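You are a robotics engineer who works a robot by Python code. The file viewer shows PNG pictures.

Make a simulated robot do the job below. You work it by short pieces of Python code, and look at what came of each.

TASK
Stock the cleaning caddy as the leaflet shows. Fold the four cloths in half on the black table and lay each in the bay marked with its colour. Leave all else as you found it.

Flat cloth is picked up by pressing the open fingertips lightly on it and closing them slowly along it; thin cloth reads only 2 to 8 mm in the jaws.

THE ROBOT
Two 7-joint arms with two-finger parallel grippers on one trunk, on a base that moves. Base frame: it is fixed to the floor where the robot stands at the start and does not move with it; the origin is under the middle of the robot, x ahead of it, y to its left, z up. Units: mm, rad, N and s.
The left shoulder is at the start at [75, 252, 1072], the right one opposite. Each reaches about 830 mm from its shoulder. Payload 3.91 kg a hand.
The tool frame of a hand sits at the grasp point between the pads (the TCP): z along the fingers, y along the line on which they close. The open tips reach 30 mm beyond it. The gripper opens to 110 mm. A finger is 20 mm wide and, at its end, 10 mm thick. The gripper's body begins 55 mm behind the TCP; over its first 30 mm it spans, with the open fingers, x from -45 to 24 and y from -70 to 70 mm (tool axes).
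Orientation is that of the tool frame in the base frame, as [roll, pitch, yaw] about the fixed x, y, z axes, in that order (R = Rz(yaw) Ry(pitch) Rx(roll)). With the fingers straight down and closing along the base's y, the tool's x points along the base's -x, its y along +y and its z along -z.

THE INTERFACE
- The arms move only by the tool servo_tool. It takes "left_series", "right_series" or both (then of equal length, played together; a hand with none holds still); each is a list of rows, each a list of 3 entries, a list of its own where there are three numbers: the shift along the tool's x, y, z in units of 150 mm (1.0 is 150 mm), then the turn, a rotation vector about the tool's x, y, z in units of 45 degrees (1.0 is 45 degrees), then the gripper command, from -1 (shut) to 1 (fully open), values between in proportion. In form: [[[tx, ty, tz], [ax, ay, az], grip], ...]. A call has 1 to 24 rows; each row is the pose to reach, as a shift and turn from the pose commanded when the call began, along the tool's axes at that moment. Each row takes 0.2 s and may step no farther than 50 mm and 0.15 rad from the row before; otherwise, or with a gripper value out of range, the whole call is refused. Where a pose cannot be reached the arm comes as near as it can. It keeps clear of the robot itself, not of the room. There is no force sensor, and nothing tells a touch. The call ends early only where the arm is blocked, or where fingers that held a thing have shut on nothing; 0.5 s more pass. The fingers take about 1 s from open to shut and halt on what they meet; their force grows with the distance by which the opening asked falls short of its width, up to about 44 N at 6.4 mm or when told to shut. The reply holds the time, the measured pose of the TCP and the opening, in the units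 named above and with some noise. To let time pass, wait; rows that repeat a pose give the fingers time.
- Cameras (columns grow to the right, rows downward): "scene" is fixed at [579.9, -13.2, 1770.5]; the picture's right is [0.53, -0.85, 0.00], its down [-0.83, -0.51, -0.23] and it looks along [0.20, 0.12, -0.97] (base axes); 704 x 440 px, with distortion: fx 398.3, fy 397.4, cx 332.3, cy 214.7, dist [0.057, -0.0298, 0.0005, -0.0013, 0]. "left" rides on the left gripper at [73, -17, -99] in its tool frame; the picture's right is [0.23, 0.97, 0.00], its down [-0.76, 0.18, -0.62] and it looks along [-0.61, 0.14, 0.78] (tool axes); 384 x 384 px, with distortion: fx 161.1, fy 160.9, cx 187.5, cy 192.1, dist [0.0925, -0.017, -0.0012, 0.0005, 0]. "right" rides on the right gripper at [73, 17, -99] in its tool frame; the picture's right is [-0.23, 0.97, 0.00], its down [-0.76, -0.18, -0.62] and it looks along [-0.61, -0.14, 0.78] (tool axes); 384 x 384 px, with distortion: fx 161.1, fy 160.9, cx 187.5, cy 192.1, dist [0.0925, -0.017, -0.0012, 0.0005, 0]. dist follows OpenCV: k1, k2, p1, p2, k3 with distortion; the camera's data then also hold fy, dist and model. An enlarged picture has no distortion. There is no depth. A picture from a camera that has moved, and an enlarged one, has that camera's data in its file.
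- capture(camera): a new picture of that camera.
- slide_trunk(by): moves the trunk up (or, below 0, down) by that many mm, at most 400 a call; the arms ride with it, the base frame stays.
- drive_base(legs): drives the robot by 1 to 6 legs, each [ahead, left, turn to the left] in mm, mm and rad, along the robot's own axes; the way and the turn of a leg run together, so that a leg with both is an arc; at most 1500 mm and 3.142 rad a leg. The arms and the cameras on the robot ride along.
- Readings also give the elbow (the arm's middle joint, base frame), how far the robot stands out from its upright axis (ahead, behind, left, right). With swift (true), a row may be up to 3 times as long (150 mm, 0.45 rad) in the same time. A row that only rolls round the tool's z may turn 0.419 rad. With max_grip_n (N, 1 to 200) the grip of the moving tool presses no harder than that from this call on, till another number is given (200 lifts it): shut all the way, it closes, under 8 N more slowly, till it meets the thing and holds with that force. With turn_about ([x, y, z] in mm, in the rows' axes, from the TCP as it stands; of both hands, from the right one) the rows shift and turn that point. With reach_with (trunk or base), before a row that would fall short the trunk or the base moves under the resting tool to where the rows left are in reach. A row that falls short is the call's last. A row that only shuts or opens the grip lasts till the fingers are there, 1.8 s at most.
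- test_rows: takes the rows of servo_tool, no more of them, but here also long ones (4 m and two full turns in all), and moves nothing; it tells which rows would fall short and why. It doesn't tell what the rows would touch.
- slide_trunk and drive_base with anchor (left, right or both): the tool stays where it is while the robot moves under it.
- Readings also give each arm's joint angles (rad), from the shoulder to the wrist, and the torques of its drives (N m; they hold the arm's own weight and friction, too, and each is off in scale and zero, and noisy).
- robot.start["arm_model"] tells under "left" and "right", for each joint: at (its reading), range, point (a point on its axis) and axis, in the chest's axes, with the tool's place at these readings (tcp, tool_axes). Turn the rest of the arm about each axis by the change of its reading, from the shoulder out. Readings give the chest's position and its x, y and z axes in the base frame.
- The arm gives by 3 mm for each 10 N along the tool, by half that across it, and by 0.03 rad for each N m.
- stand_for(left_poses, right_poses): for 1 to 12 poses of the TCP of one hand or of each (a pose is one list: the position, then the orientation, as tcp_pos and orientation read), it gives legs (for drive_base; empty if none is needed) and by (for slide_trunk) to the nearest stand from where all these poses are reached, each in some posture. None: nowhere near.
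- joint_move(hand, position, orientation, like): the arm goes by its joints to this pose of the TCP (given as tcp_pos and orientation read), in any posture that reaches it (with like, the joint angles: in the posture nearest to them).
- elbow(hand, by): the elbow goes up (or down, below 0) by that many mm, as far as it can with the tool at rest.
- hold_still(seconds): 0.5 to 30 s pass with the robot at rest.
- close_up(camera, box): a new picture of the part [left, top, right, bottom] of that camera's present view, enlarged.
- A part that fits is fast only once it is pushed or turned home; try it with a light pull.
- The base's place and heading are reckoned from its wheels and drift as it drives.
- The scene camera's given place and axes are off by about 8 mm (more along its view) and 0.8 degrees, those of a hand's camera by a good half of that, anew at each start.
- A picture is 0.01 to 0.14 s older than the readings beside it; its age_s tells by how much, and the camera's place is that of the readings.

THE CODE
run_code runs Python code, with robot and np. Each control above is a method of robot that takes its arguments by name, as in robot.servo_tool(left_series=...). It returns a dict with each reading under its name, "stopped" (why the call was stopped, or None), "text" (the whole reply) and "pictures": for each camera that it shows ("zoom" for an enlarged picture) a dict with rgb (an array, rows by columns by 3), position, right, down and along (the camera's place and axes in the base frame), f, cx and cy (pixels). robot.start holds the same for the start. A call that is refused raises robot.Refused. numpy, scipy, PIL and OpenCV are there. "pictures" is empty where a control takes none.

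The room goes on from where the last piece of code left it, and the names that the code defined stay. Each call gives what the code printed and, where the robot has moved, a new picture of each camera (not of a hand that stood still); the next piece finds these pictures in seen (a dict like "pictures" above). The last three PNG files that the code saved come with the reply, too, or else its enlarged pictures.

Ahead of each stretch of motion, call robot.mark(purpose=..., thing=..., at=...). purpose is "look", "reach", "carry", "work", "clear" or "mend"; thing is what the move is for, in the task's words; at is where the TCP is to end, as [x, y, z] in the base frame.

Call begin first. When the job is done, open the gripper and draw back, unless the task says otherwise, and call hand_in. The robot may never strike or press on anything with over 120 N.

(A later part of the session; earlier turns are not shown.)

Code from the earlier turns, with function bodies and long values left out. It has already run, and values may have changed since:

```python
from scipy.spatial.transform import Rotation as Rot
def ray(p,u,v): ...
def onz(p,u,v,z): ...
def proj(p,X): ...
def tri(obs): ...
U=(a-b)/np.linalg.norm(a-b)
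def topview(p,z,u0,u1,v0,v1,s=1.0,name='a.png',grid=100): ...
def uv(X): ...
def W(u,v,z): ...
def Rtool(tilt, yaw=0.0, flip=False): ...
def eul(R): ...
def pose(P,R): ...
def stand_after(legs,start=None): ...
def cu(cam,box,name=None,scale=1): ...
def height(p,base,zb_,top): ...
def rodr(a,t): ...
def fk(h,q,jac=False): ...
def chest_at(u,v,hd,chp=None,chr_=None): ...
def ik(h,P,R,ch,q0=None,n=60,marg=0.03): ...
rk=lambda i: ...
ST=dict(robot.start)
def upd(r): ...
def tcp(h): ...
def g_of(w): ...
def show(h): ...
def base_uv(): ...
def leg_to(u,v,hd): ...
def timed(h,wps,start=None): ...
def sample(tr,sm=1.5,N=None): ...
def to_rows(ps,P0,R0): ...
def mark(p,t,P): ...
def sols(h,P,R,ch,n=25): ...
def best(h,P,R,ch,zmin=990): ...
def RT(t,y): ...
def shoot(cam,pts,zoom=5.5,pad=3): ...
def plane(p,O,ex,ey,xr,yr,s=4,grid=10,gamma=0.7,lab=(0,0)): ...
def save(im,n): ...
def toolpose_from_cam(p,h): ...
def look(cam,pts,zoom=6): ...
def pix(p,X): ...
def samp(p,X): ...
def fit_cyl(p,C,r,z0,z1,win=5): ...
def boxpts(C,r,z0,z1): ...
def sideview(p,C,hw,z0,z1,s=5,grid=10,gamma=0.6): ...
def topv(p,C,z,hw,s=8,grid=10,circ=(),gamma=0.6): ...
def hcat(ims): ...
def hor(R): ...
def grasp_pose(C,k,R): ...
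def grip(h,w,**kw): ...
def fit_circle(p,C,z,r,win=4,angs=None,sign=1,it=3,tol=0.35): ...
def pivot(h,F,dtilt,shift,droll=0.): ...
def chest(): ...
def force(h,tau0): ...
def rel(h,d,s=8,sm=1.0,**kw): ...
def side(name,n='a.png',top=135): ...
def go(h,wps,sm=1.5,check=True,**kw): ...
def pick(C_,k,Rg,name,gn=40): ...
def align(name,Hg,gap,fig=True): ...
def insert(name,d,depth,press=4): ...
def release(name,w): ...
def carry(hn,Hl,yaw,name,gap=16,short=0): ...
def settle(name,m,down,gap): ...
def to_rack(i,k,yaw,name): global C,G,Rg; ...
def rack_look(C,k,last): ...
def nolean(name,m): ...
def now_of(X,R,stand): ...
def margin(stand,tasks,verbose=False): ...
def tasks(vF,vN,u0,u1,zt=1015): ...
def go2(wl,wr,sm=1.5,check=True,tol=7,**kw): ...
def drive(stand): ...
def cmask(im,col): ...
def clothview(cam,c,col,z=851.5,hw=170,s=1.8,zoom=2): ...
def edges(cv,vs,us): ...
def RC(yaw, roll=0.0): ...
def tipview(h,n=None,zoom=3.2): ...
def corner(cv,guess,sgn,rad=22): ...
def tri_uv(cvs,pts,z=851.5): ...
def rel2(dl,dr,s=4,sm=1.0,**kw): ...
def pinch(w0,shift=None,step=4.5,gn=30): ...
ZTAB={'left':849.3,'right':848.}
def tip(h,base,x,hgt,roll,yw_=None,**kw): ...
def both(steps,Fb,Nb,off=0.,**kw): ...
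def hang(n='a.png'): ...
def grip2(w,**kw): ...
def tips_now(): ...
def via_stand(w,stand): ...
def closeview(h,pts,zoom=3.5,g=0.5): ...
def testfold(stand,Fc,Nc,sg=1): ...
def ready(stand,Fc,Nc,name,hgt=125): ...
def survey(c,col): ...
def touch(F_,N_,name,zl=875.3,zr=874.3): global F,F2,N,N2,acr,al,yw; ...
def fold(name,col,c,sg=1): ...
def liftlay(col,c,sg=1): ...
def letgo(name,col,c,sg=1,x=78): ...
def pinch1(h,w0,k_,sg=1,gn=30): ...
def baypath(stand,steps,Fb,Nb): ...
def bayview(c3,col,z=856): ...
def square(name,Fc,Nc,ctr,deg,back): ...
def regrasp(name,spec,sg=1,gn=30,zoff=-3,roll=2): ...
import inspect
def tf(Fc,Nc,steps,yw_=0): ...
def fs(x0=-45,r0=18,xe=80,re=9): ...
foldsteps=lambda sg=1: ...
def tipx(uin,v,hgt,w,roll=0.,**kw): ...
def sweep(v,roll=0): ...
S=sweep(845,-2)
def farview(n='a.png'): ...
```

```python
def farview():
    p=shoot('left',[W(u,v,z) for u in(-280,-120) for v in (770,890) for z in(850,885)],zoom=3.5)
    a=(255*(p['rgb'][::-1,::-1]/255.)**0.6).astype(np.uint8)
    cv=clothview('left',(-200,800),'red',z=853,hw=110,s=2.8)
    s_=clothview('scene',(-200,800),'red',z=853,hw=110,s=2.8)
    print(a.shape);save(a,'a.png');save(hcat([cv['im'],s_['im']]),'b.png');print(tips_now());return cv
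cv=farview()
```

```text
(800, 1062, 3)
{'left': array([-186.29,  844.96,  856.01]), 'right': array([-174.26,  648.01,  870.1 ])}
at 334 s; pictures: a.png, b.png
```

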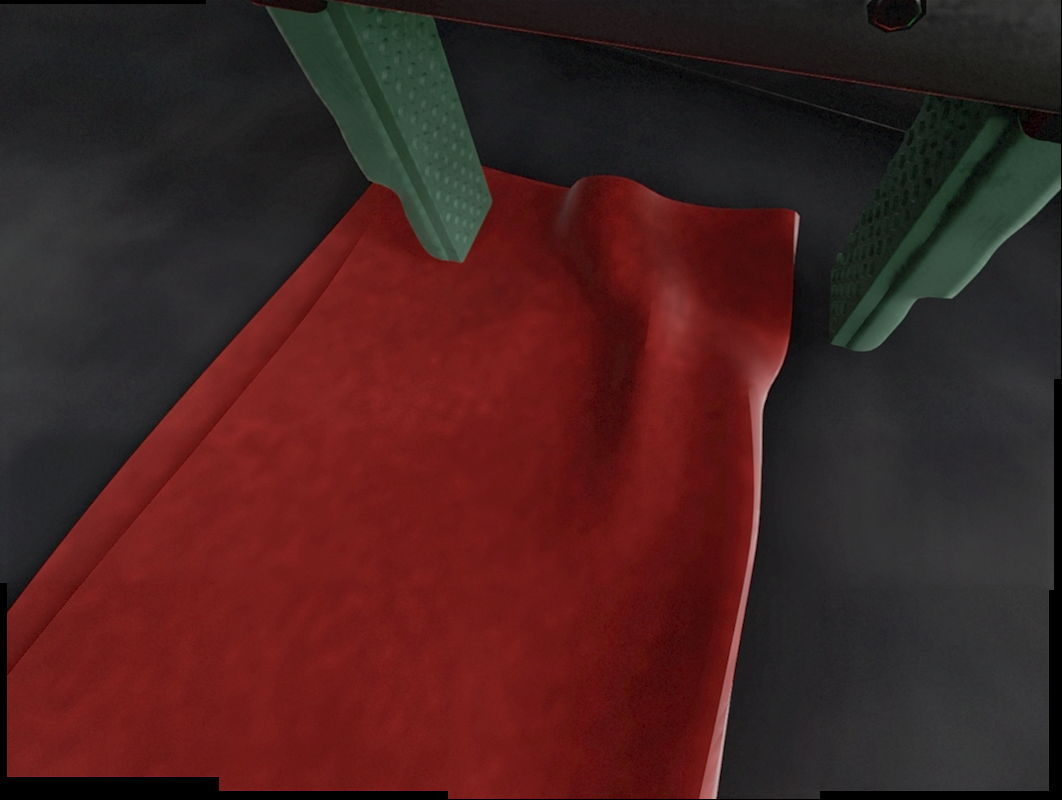

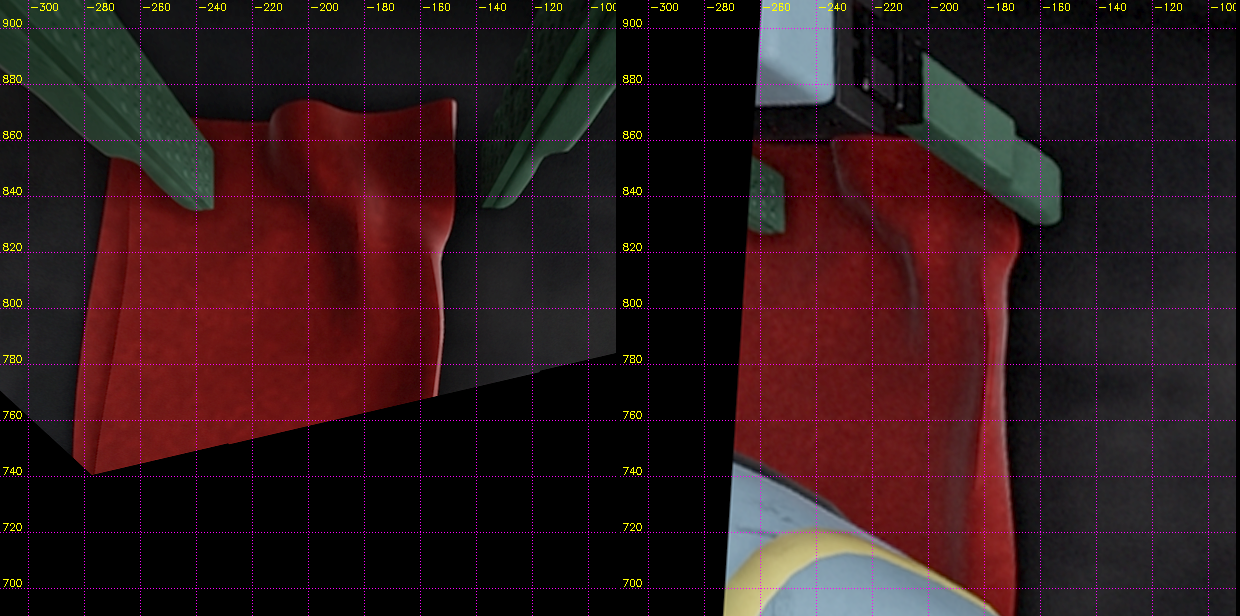

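```python
e=tipx(-174,843,4.5,40,0,T=7)
mark('work','red cloth',e['P'])
go('left',[e],sm=1.0)
cv=farview()
```

```text
left uvz [-153.46  843.2   883.8 ] tilt 0.5 yaw -0.4 yz -0.009 grip 39.7 q [ 2.15 -0.05 -1.72  0.41 -1.42  1.54 -2.46] elbow [-328.  588. 1078.] t 336.0
(707, 811, 3)
{'left': array([-153.2 ,  843.16,  853.8 ]), 'right': array([-174.3 ,  647.94,  870.1 ])}
at 336 s; pictures: scene, left, a.png, b.png
```

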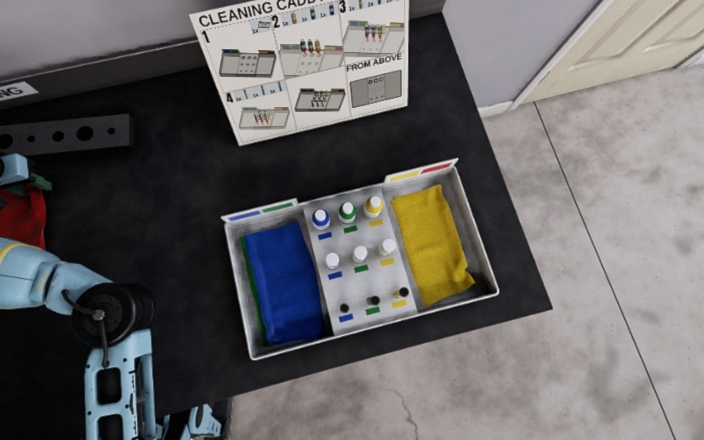

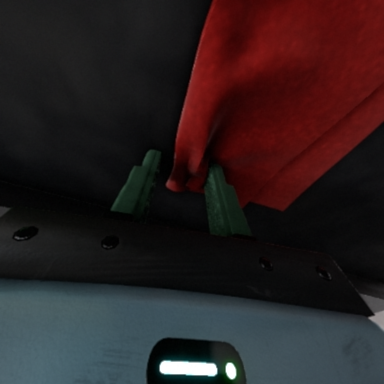

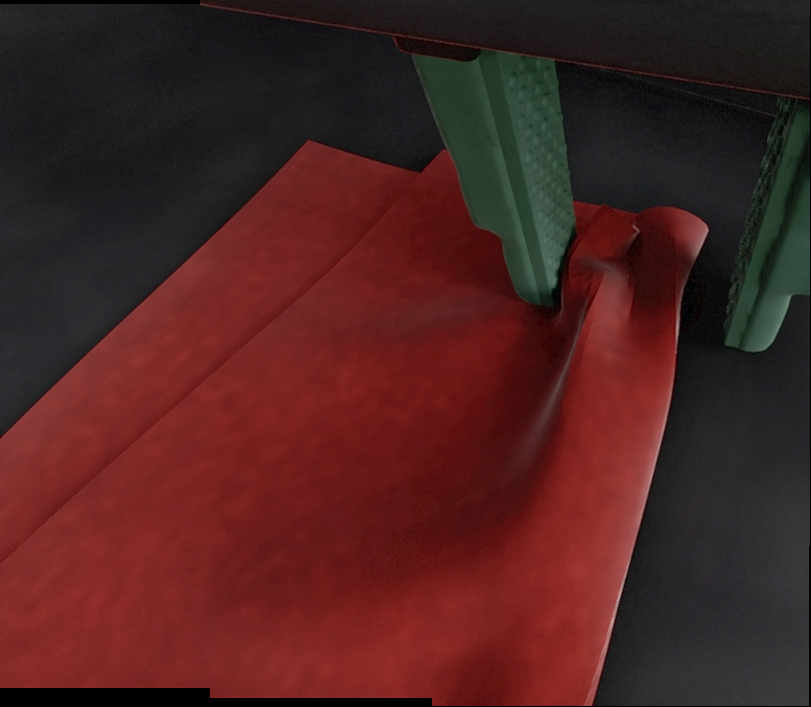

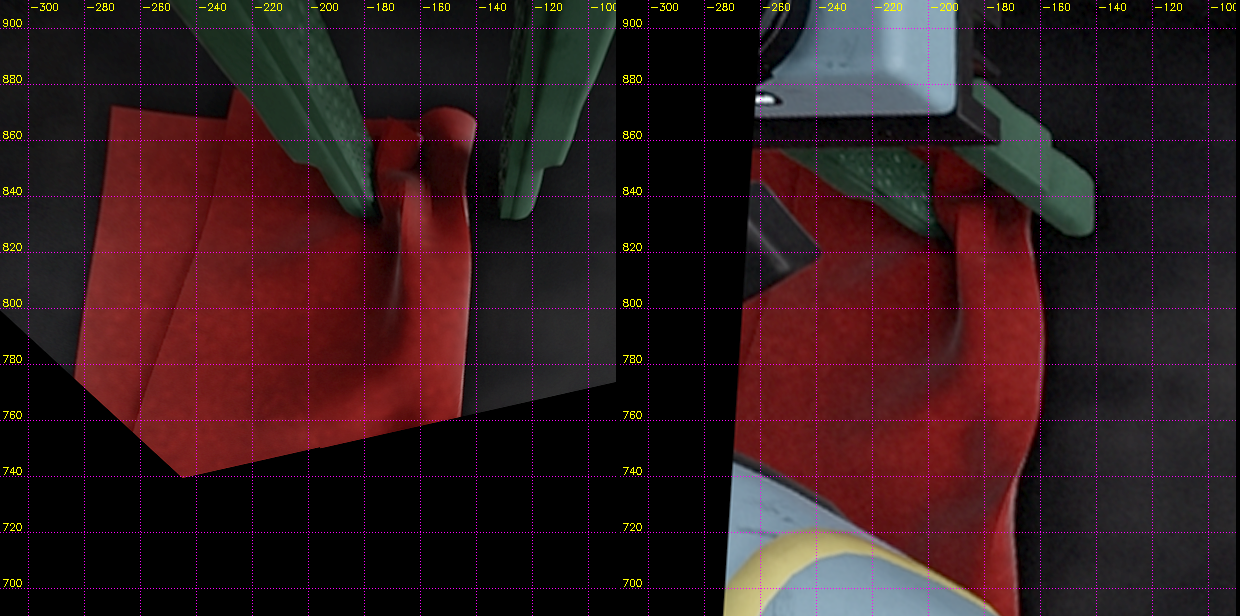

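```python
b0=np.array([-207.,843]);b1=b0+[-41,-5]
mark('mend','red cloth',W(*b1,878))
T=tips_now()
go('left',[tip('left',T['left'][:2],-3,30,0,yw_=0,s=10),tip('left',b0,0,26,0,yw_=-9,s=14,w=12.5,T=4),tip('left',b0,0,8,0,yw_=-9,s=9)],sm=1.0)
cv=farview()
```

```text
left uvz [-207.93  842.65  887.8 ] tilt 0.2 yaw -8.9 yz 0.004 grip 11.8 q [ 2.19  0.19 -1.71  0.76 -1.44  1.52 -2.5 ] elbow [-407.  608. 1088.] t 338.7
(667, 1164, 3)
{'left': array([-208.04,  842.67,  857.8 ]), 'right': array([-174.26,  648.01,  870.1 ])}
at 339 s; pictures: scene, left, a.png, b.png
```

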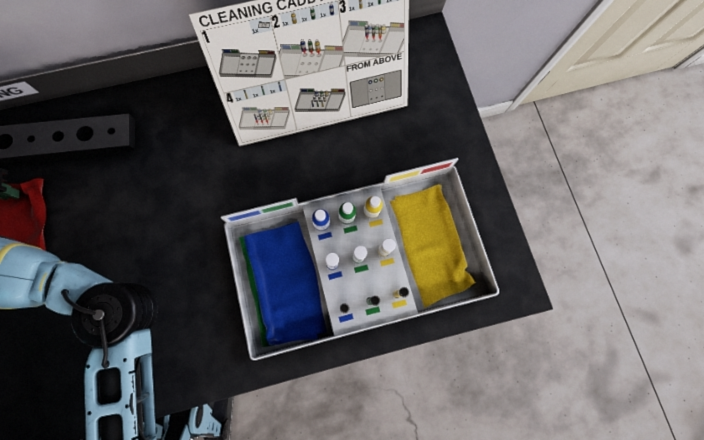

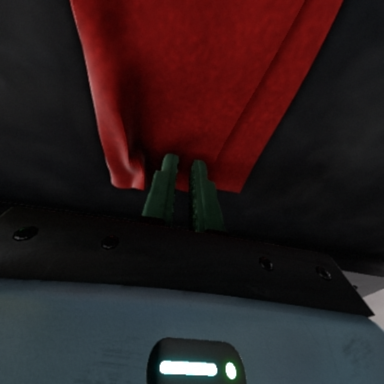

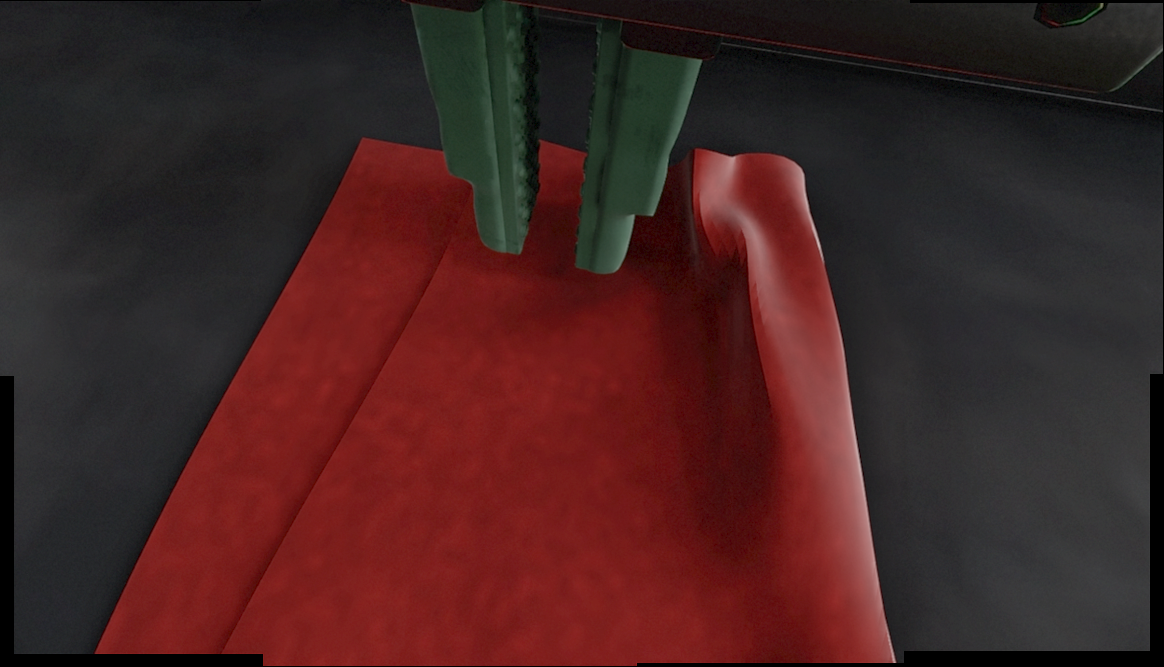

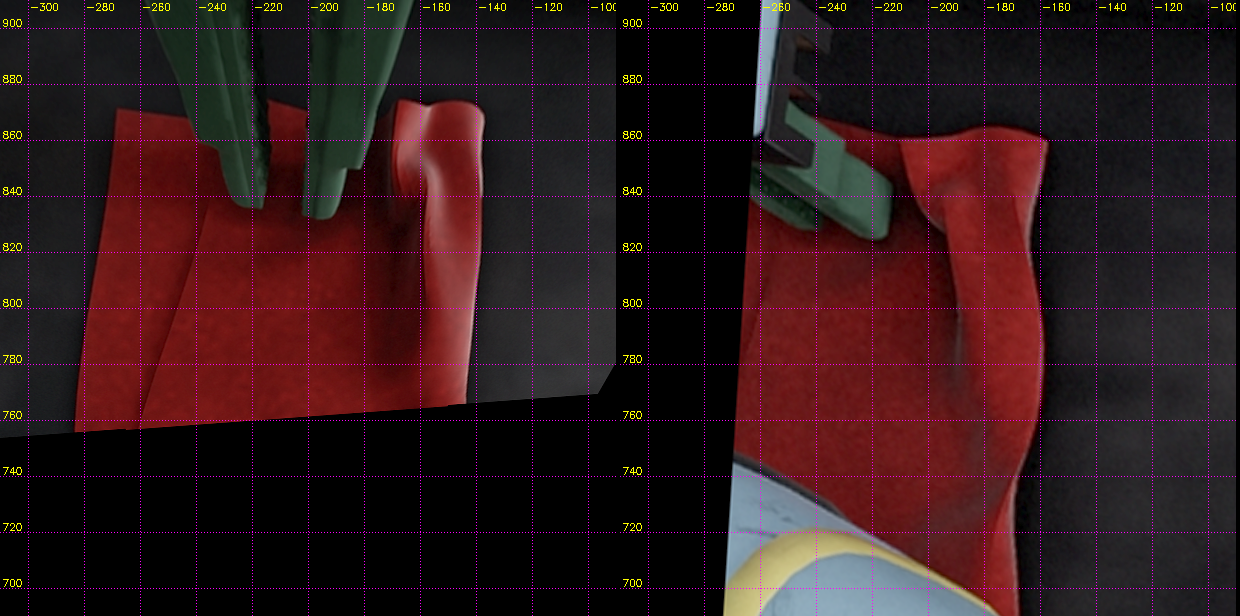

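```python
b0=np.array([-208.,843]);b1=b0+[-41,-5]
mark('mend','red cloth',W(*b1,878))
go('left',[tip('left',b0,0,-1,0,yw_=-9,s=5),tip('left',b0,0,-1,0,yw_=-9,T=0.6),tip('left',b1,0,-1,0,yw_=0,T=7)],sm=1.0)
cv=farview()
```

```text
left uvz [-247.15  837.61  880.7 ] tilt 0.3 yaw 0.0 yz -0.002 grip 11.8 q [ 2.19  0.34 -1.72  0.96 -1.45  1.5  -2.3 ] elbow [-456.  610. 1088.] t 341.2
(802, 952, 3)
{'left': array([-247.1 ,  837.76,  850.7 ]), 'right': array([-174.06,  647.65,  870.2 ])}
at 341 s; pictures: scene, left, a.png, b.png
```

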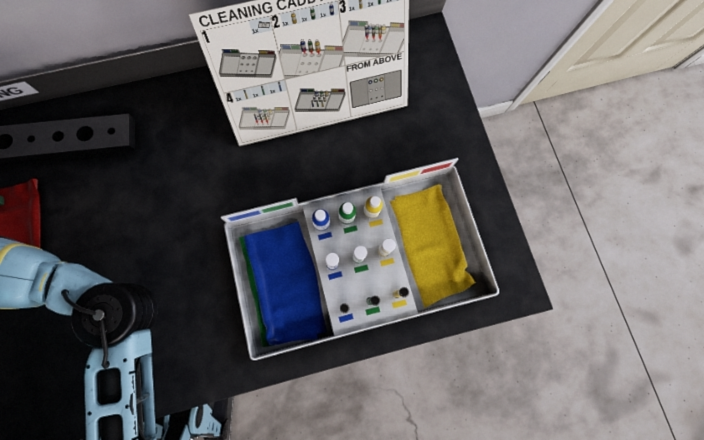

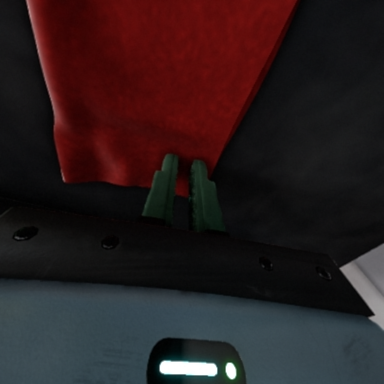

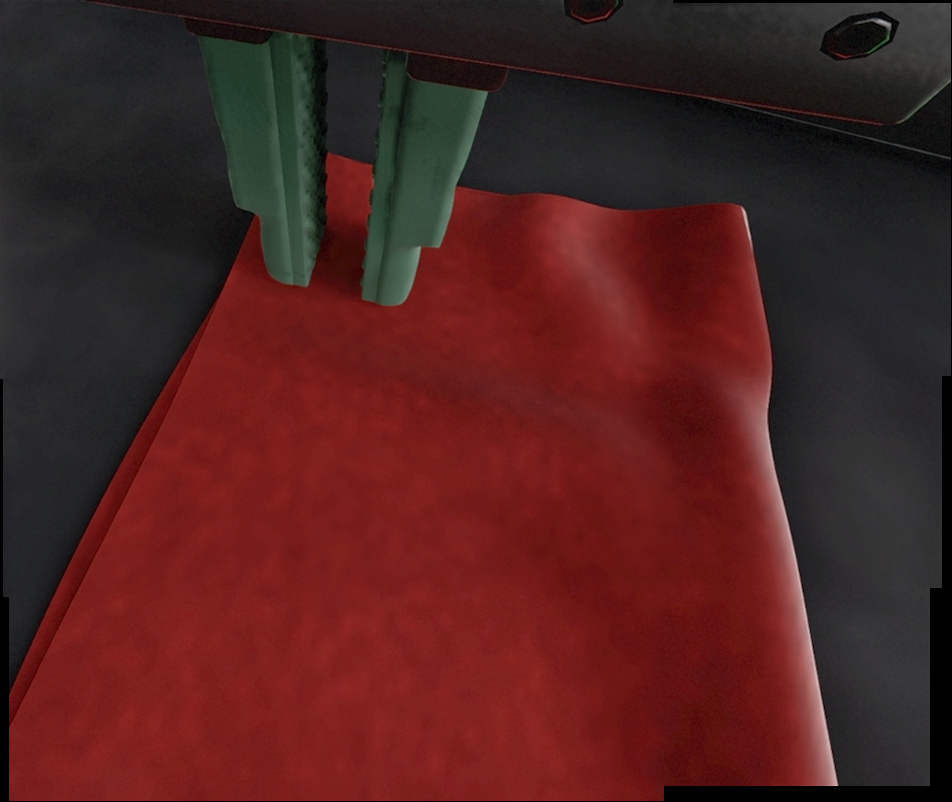

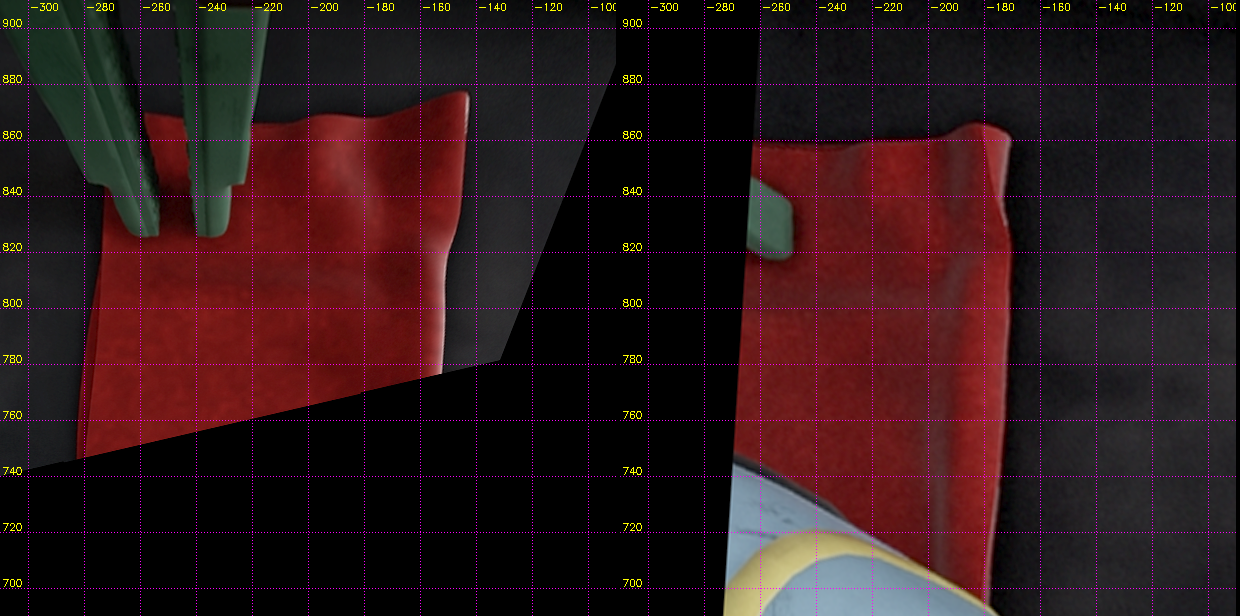

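```python
mark('reach','red cloth',W(-165,830,902))
go('left',[tip('left',b1,0,22,0,yw_=0,s=11),tip('left',np.array([-166.,830]),0,25,0,yw_=-2,s=25,w=26)],sm=1.0)
c2=(-215,745);a=clothview('left',c2,'red',z=856);b=clothview('right',c2,'red',z=853);s_=clothview('scene',c2,'red',z=856)
print('L');edges(a,[760,780,800,815],[-260,-230]);print('R');edges(b,[626,635,648,665,690,720],[-270,-240,-170])
save(hcat([a['im'],b['im'],s_['im']]),'a.png');hang('c.png');print(tips_now())
```

```text
left uvz [-167.17  830.19  901.6 ] tilt 0.5 yaw -1.7 yz 0.002 grip 27.0 q [ 2.2   0.08 -1.69  0.68 -1.43  1.56 -2.35] elbow [-371.  601. 1092.] t 343.2
L
   v 760: u -281.4 .. -156.9 mid -219.2 w 124.4
   v 780: u -279.2 .. -156.4 mid -217.8 w 122.8
   v 800: u -276.4 .. -154.7 mid -215.6 w 121.7
   v 815: u -274.7 .. -153.1 mid -213.9 w 121.7
   u -260: v 727.5 .. 868.6
   u -230: v 733.6 .. 865.3
R
   v 626: u -283.6 .. -161.9 mid -222.8 w 121.7
   v 635: u -283.1 .. -162.5 mid -222.8 w 120.6
   v 648: u -281.9 .. -163.1 mid -222.5 w 118.9
   v 665: u -281.4 .. -161.9 mid -221.7 w 119.4
   v 690: u -281.4 .. -160.8 mid -221.1 w 120.6
   v 720: u -280.8 .. -159.2 mid -220.0 w 121.7
   u -270: v 616.9 .. 735.8
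   u -240: v 620.3 .. 735.3
   u -170: v 620.3 .. 733.6
{'left': array([-167.23,  829.92,  871.6 ]), 'right': array([-174.3 ,  647.94,  870.1 ])}
at 343 s; pictures: scene, left, a.png, c.png
```

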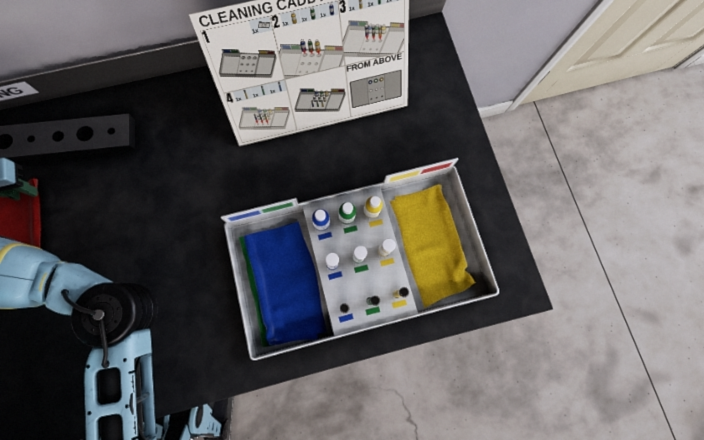

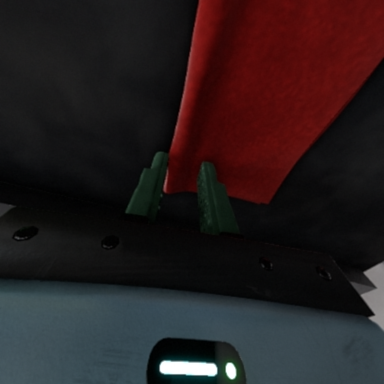

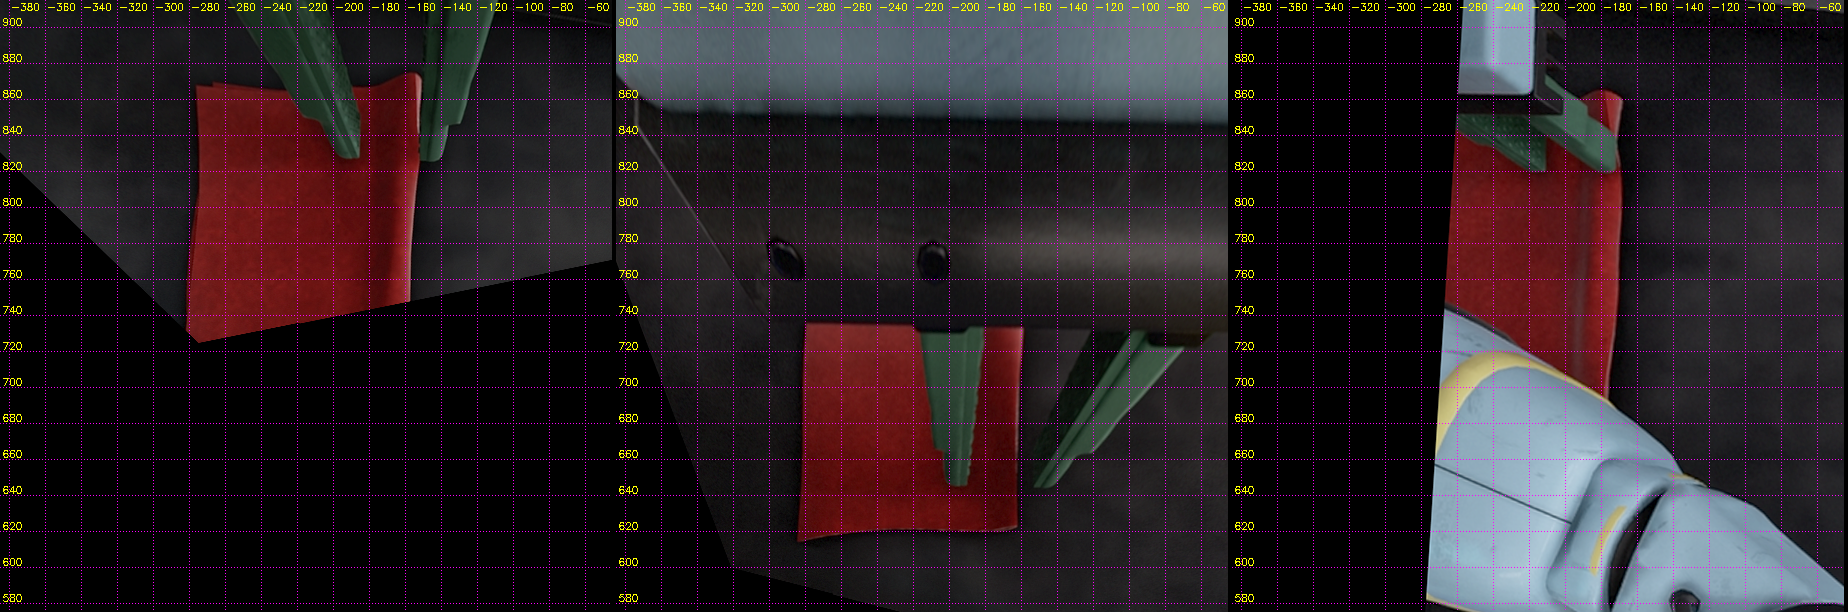

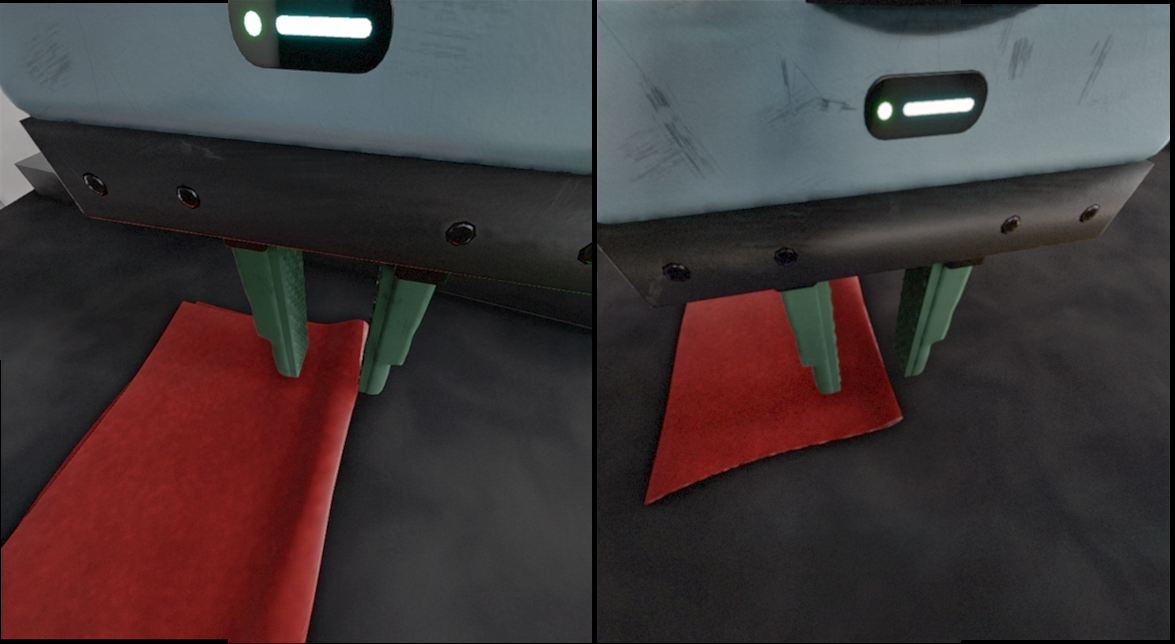

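```python
yw=-3.;acr=np.array([np.cos(np.radians(yw)),np.sin(np.radians(yw))])
regrasp('red cloth',{'left':(-143.5,834,28,-1),'right':(-156,649,26,-1)})
hang('a.png')
```

```text
left uvz [-158.79  835.17  880.  ] tilt 2.0 yaw -3.2 yz 0.035 grip 27.0 q [ 2.15  0.   -1.72  0.55 -1.46  1.54 -2.43] elbow [-345.  594. 1079.] t 344.6
right uvz [-169.64  650.1   877.7 ] tilt 1.9 yaw -3.0 yz 0.034 grip 26.4 q [ 2.12  0.04 -1.58  1.39 -1.56  1.52 -1.97] elbow [ 100.  490. 1072.] t 344.6
{'left': array([-159.82,  835.38,  850.02]), 'right': array([-170.64,  650.27,  847.72])}
left uvz [-167.84  835.37  879.9 ] tilt 1.7 yaw -3.2 yz 0.030 grip 2.2 q [ 2.16  0.05 -1.71  0.61 -1.46  1.54 -2.41] elbow [-360.  598. 1081.] t 346.5
right uvz [-178.75  650.65  877.8 ] tilt 1.6 yaw -2.9 yz 0.028 grip 2.2 q [ 2.12  0.01 -1.58  1.36 -1.56  1.53 -1.97] elbow [  90.  491. 1072.] t 346.5
{'left': array([-168.72,  835.48,  849.91]), 'right': array([-179.58,  650.69,  847.81])}
at 347 s; pictures: scene, right, left, a.png
```

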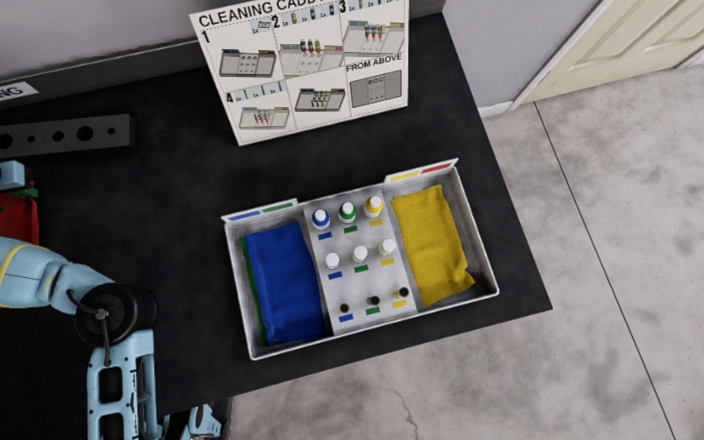

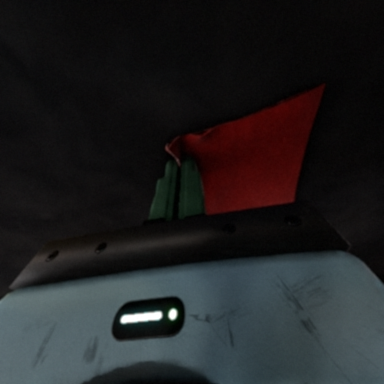

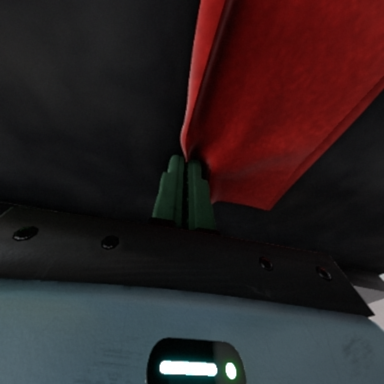

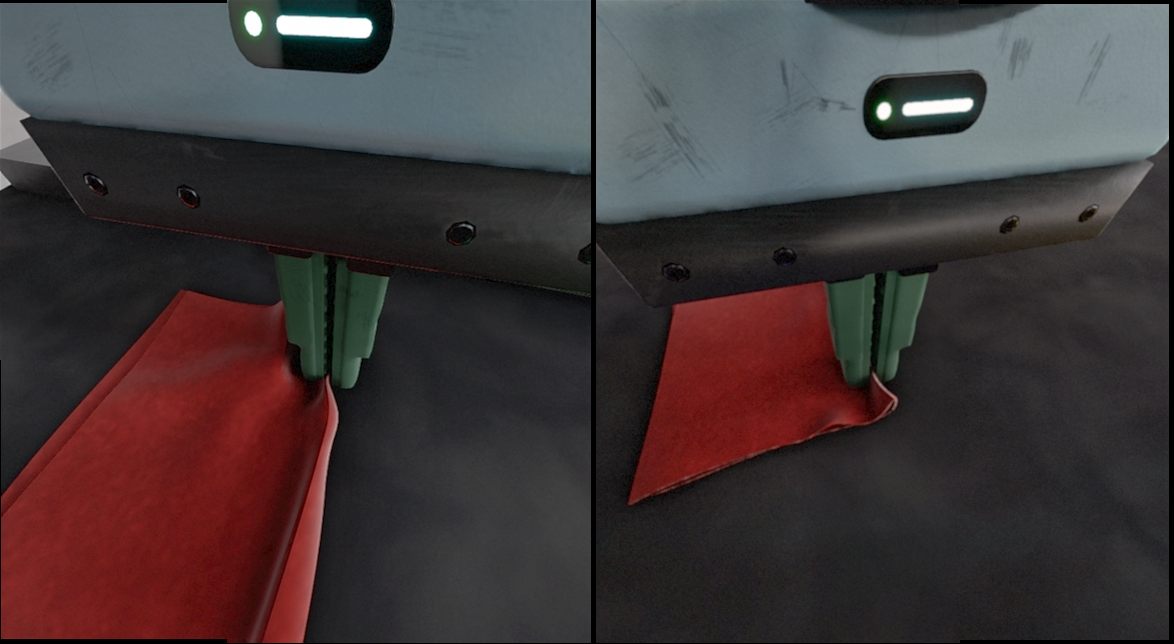

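```python
T=tips_now();Fb=T['left'][:2];Nb=T['right'][:2];SP=float(np.linalg.norm(Fb-Nb))-1;print(SP)
l0=[tip('left',Fb,-10,60,0,s=18),tip('left',Fb,-25,130,0,s=25)];r0=[tip('right',Nb,-10,60,0,s=18),tip('right',Nb,-25,130,0,s=25)]
SR=(600,40,-12)
l,r=baypath(SR,[(645,276,0,32)],(4,570),(-4,570-SP))
print(uv(l[0]['P']),uv(r[0]['P']))
mark('carry','red cloth',W(735,571,898))
go2(l0+l,r0+r,tol=9)
g=(ST['left_grip_width'],ST['right_grip_width']);print(g)
hang('a.png')
```

```text
184.10482685451086
[-158.5   677.96 1155.3 ] [-170.94  494.1  1154.  ]
left uvz [-160.07  677.69 1151.4 ] tilt 0.5 yaw -1.4 yz 0.009 grip 2.2 q [ 2.63  0.22 -1.53  1.19 -1.16  1.89 -1.89] elbow [-426.  568. 1234.] t 350.0
right uvz [-171.73  494.62 1150.8 ] tilt 0.4 yaw -1.3 yz 0.008 grip 2.2 q [ 2.6   0.11 -1.24  1.66 -1.04  1.87 -1.64] elbow [ 116.  443. 1235.] t 350.0
(2.2, 2.2)
at 351 s; pictures: scene, right, left, a.png
```

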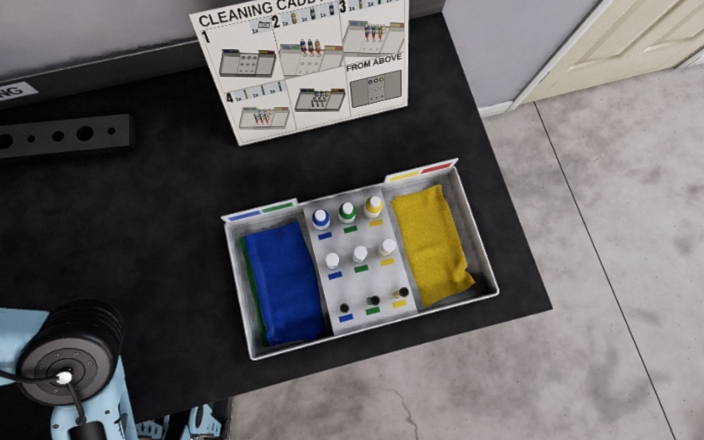

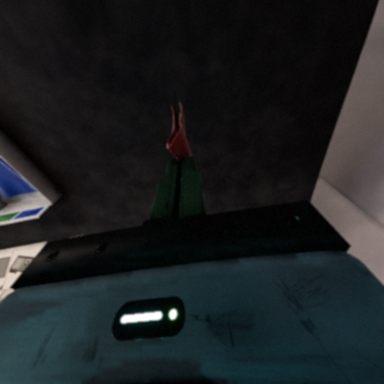

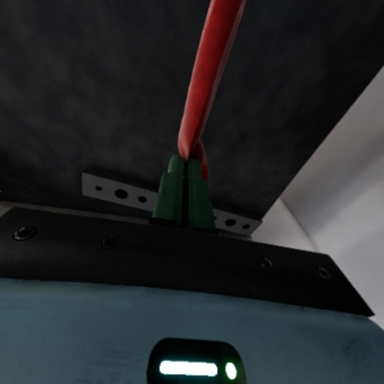

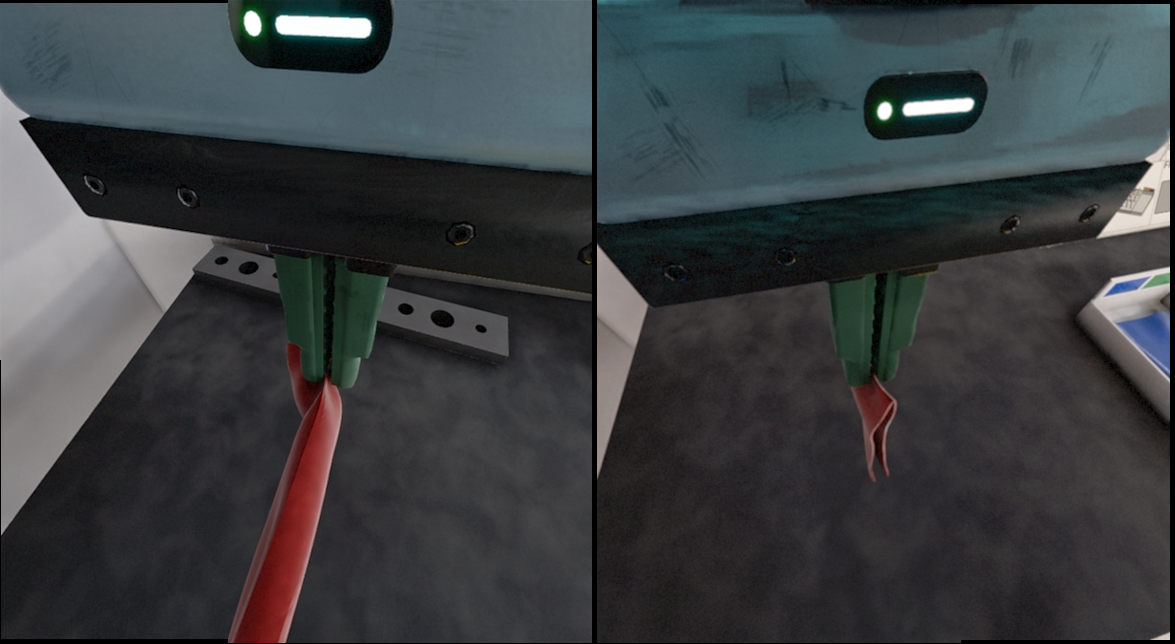

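```python
r=drive(SR)
a=clothview('left',(640,480),'red',z=886,hw=200);b=clothview('right',(640,480),'red',z=881,hw=200);s_=clothview('scene',(640,480),'red',z=884,hw=200)
save(hcat([a['im'],b['im']]),'a.png');save(s_['im'],'b.png');hang('c.png');print(tips_now())
```

```text
base [637.23  32.77 -11.55] None
left uvz [ 683.36  568.19 1151.1 ] tilt 0.5 yaw 0.5 yz 0.009 grip 2.2 q [ 2.63  0.22 -1.53  1.19 -1.16  1.89 -1.89] elbow [ 420.  449. 1234.] t 358.8
right uvz [ 677.42  384.63 1150.9 ] tilt 0.4 yaw 0.6 yz 0.007 grip 2.2 q [ 2.6   0.11 -1.24  1.66 -1.04  1.86 -1.64] elbow [ 966.  342. 1235.] t 358.8
{'left': array([ 683.1,  568.3, 1121.1]), 'right': array([ 677.23,  384.69, 1120.9 ])}
at 359 s; pictures: scene, right, left, a.png, b.png, c.png
```

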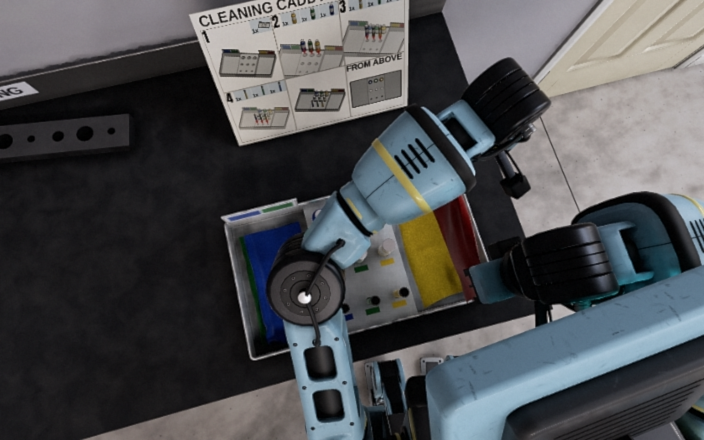

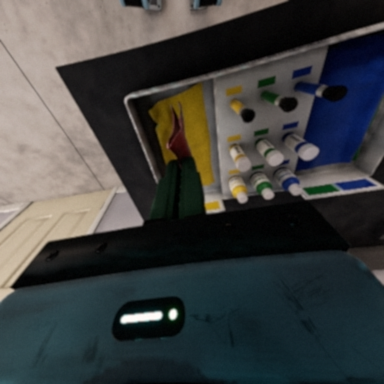

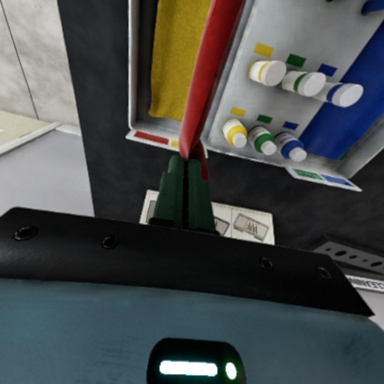

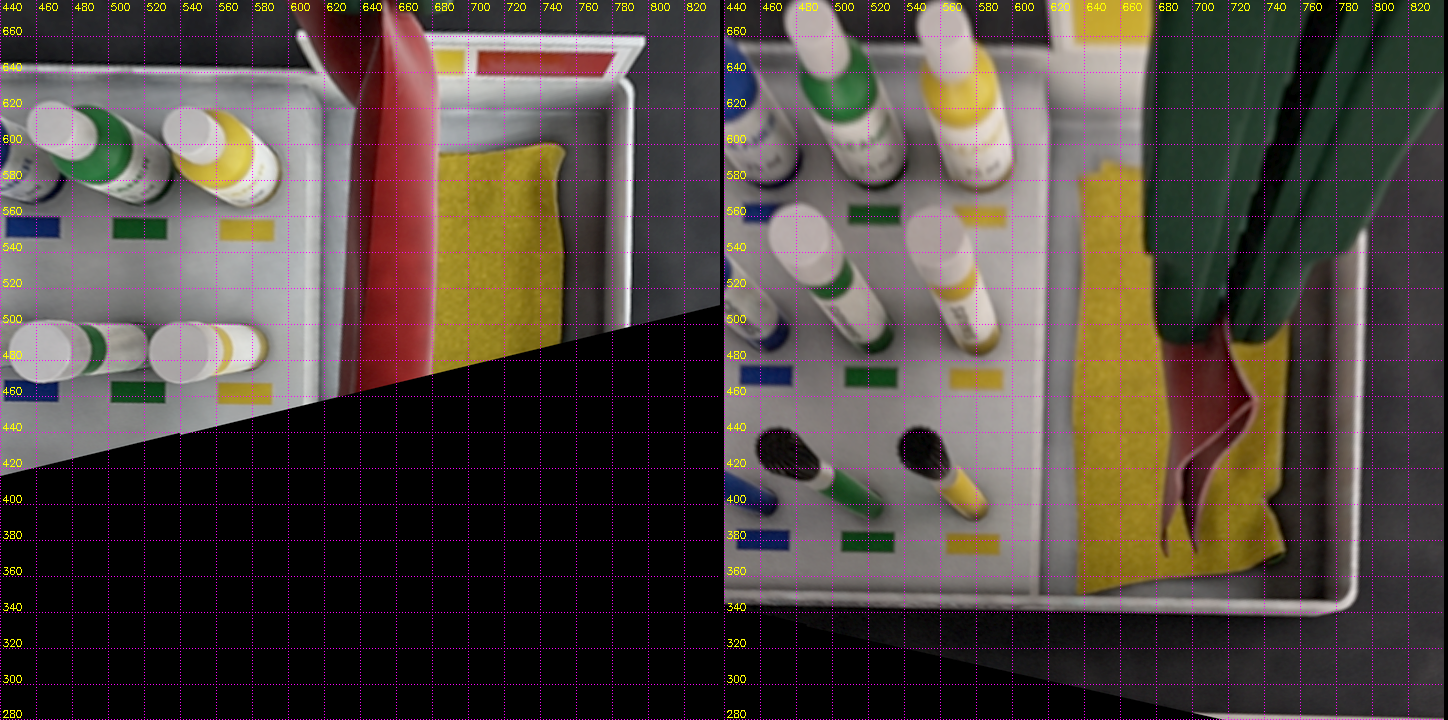

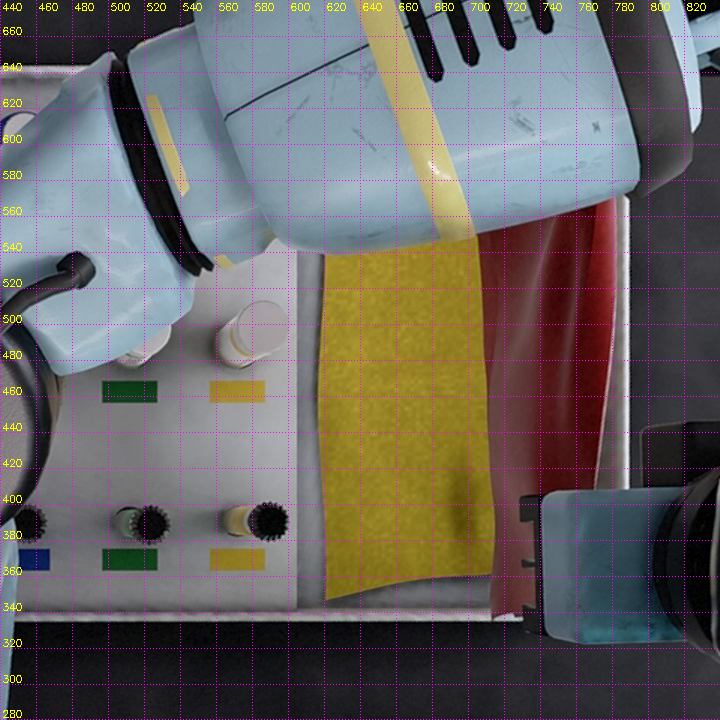

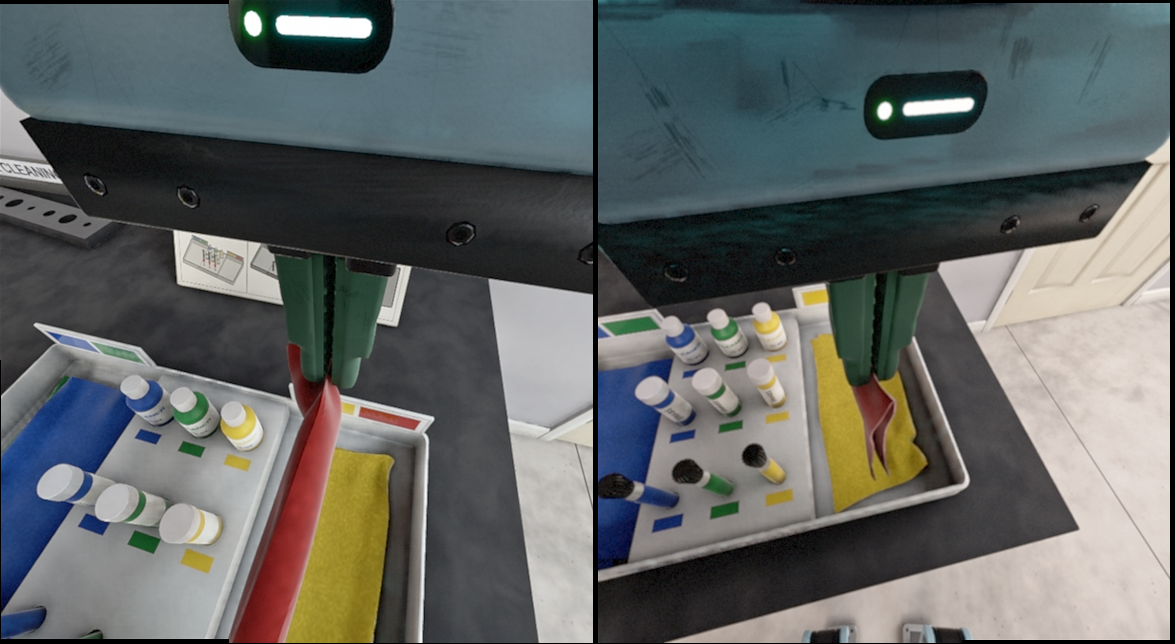

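```python
yw=-1.;acr=np.array([np.cos(np.radians(yw)),np.sin(np.radians(yw))])
Fb=np.array([10.,579]);Nb=np.array([7.,579-SP])
def tipb(h,base,x,hgt,roll,pitch=0.,**kw):
    R=Rot.from_rotvec(U*np.radians(pitch)).as_matrix()@RC(yw,roll)
    b=base+np.array([x,-(x-680)*0.017])
    return dict(P=W(*b,ZTAB[h]+hgt)-30*R[:,2],R=R,**kw)
w=tipb('left',Fb,729,19,13,4);print('lean check',uv(w['P']),uv(-100*w['R'][:,2]))
def bothb(steps,**kw):
    return go2([tipb('left',Fb,x,h_,r_,4,s=s) for x,h_,r_,s in steps],[tipb('right',Nb,x,h_,r_,0,s=s) for x,h_,r_,s in steps],**kw)
steps=[(636,180,7,30),(625,133,10,20),(629,118,11,16),(649,104,12,20),(680,80,13,22),(709,50,13,22),(723,28,13,16),(729,19,13,9)]
bothb(steps,sm=1.2,test=True)
```

```text
lean check [745.75 576.01 897.45] [22.49 -7.19 97.17]
16 rows; every row is in reach
at 359 s; pictures: scene
```

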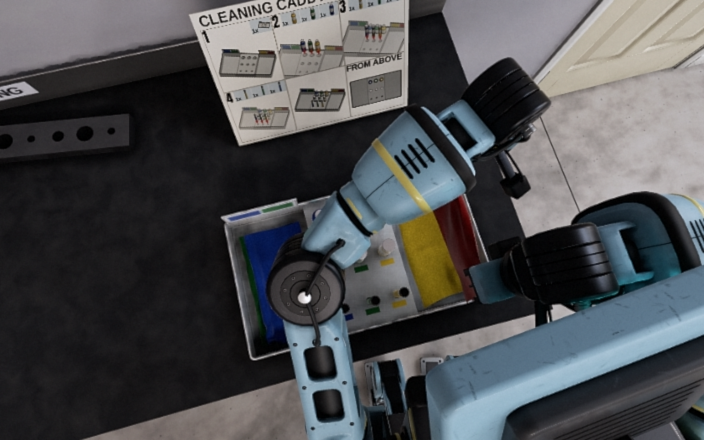

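```python
mark('carry','red cloth',w['P'])
bothb(steps,sm=1.2)
a,b=bayview((680,480),'red',z=859)
```

```text
left uvz [745.13 576.14 897.4 ] tilt 13.6 yaw -0.1 yz 0.223 grip 2.2 q [ 2.27  0.02 -1.78  1.23 -1.47  1.63 -1.76] elbow [ 494.  476. 1120.] t 363.3
right uvz [742.54 393.58 895.7 ] tilt 13.1 yaw -0.9 yz 0.227 grip 2.2 q [ 2.1   0.49 -1.54  2.16 -1.55  1.37 -1.65] elbow [1089.  333. 1072.] t 363.3
{'left': array([738.46, 578.37, 868.24]), 'right': array([735.74, 393.75, 866.48])}
at 363 s; pictures: scene, right, left, a.png, c.png
```

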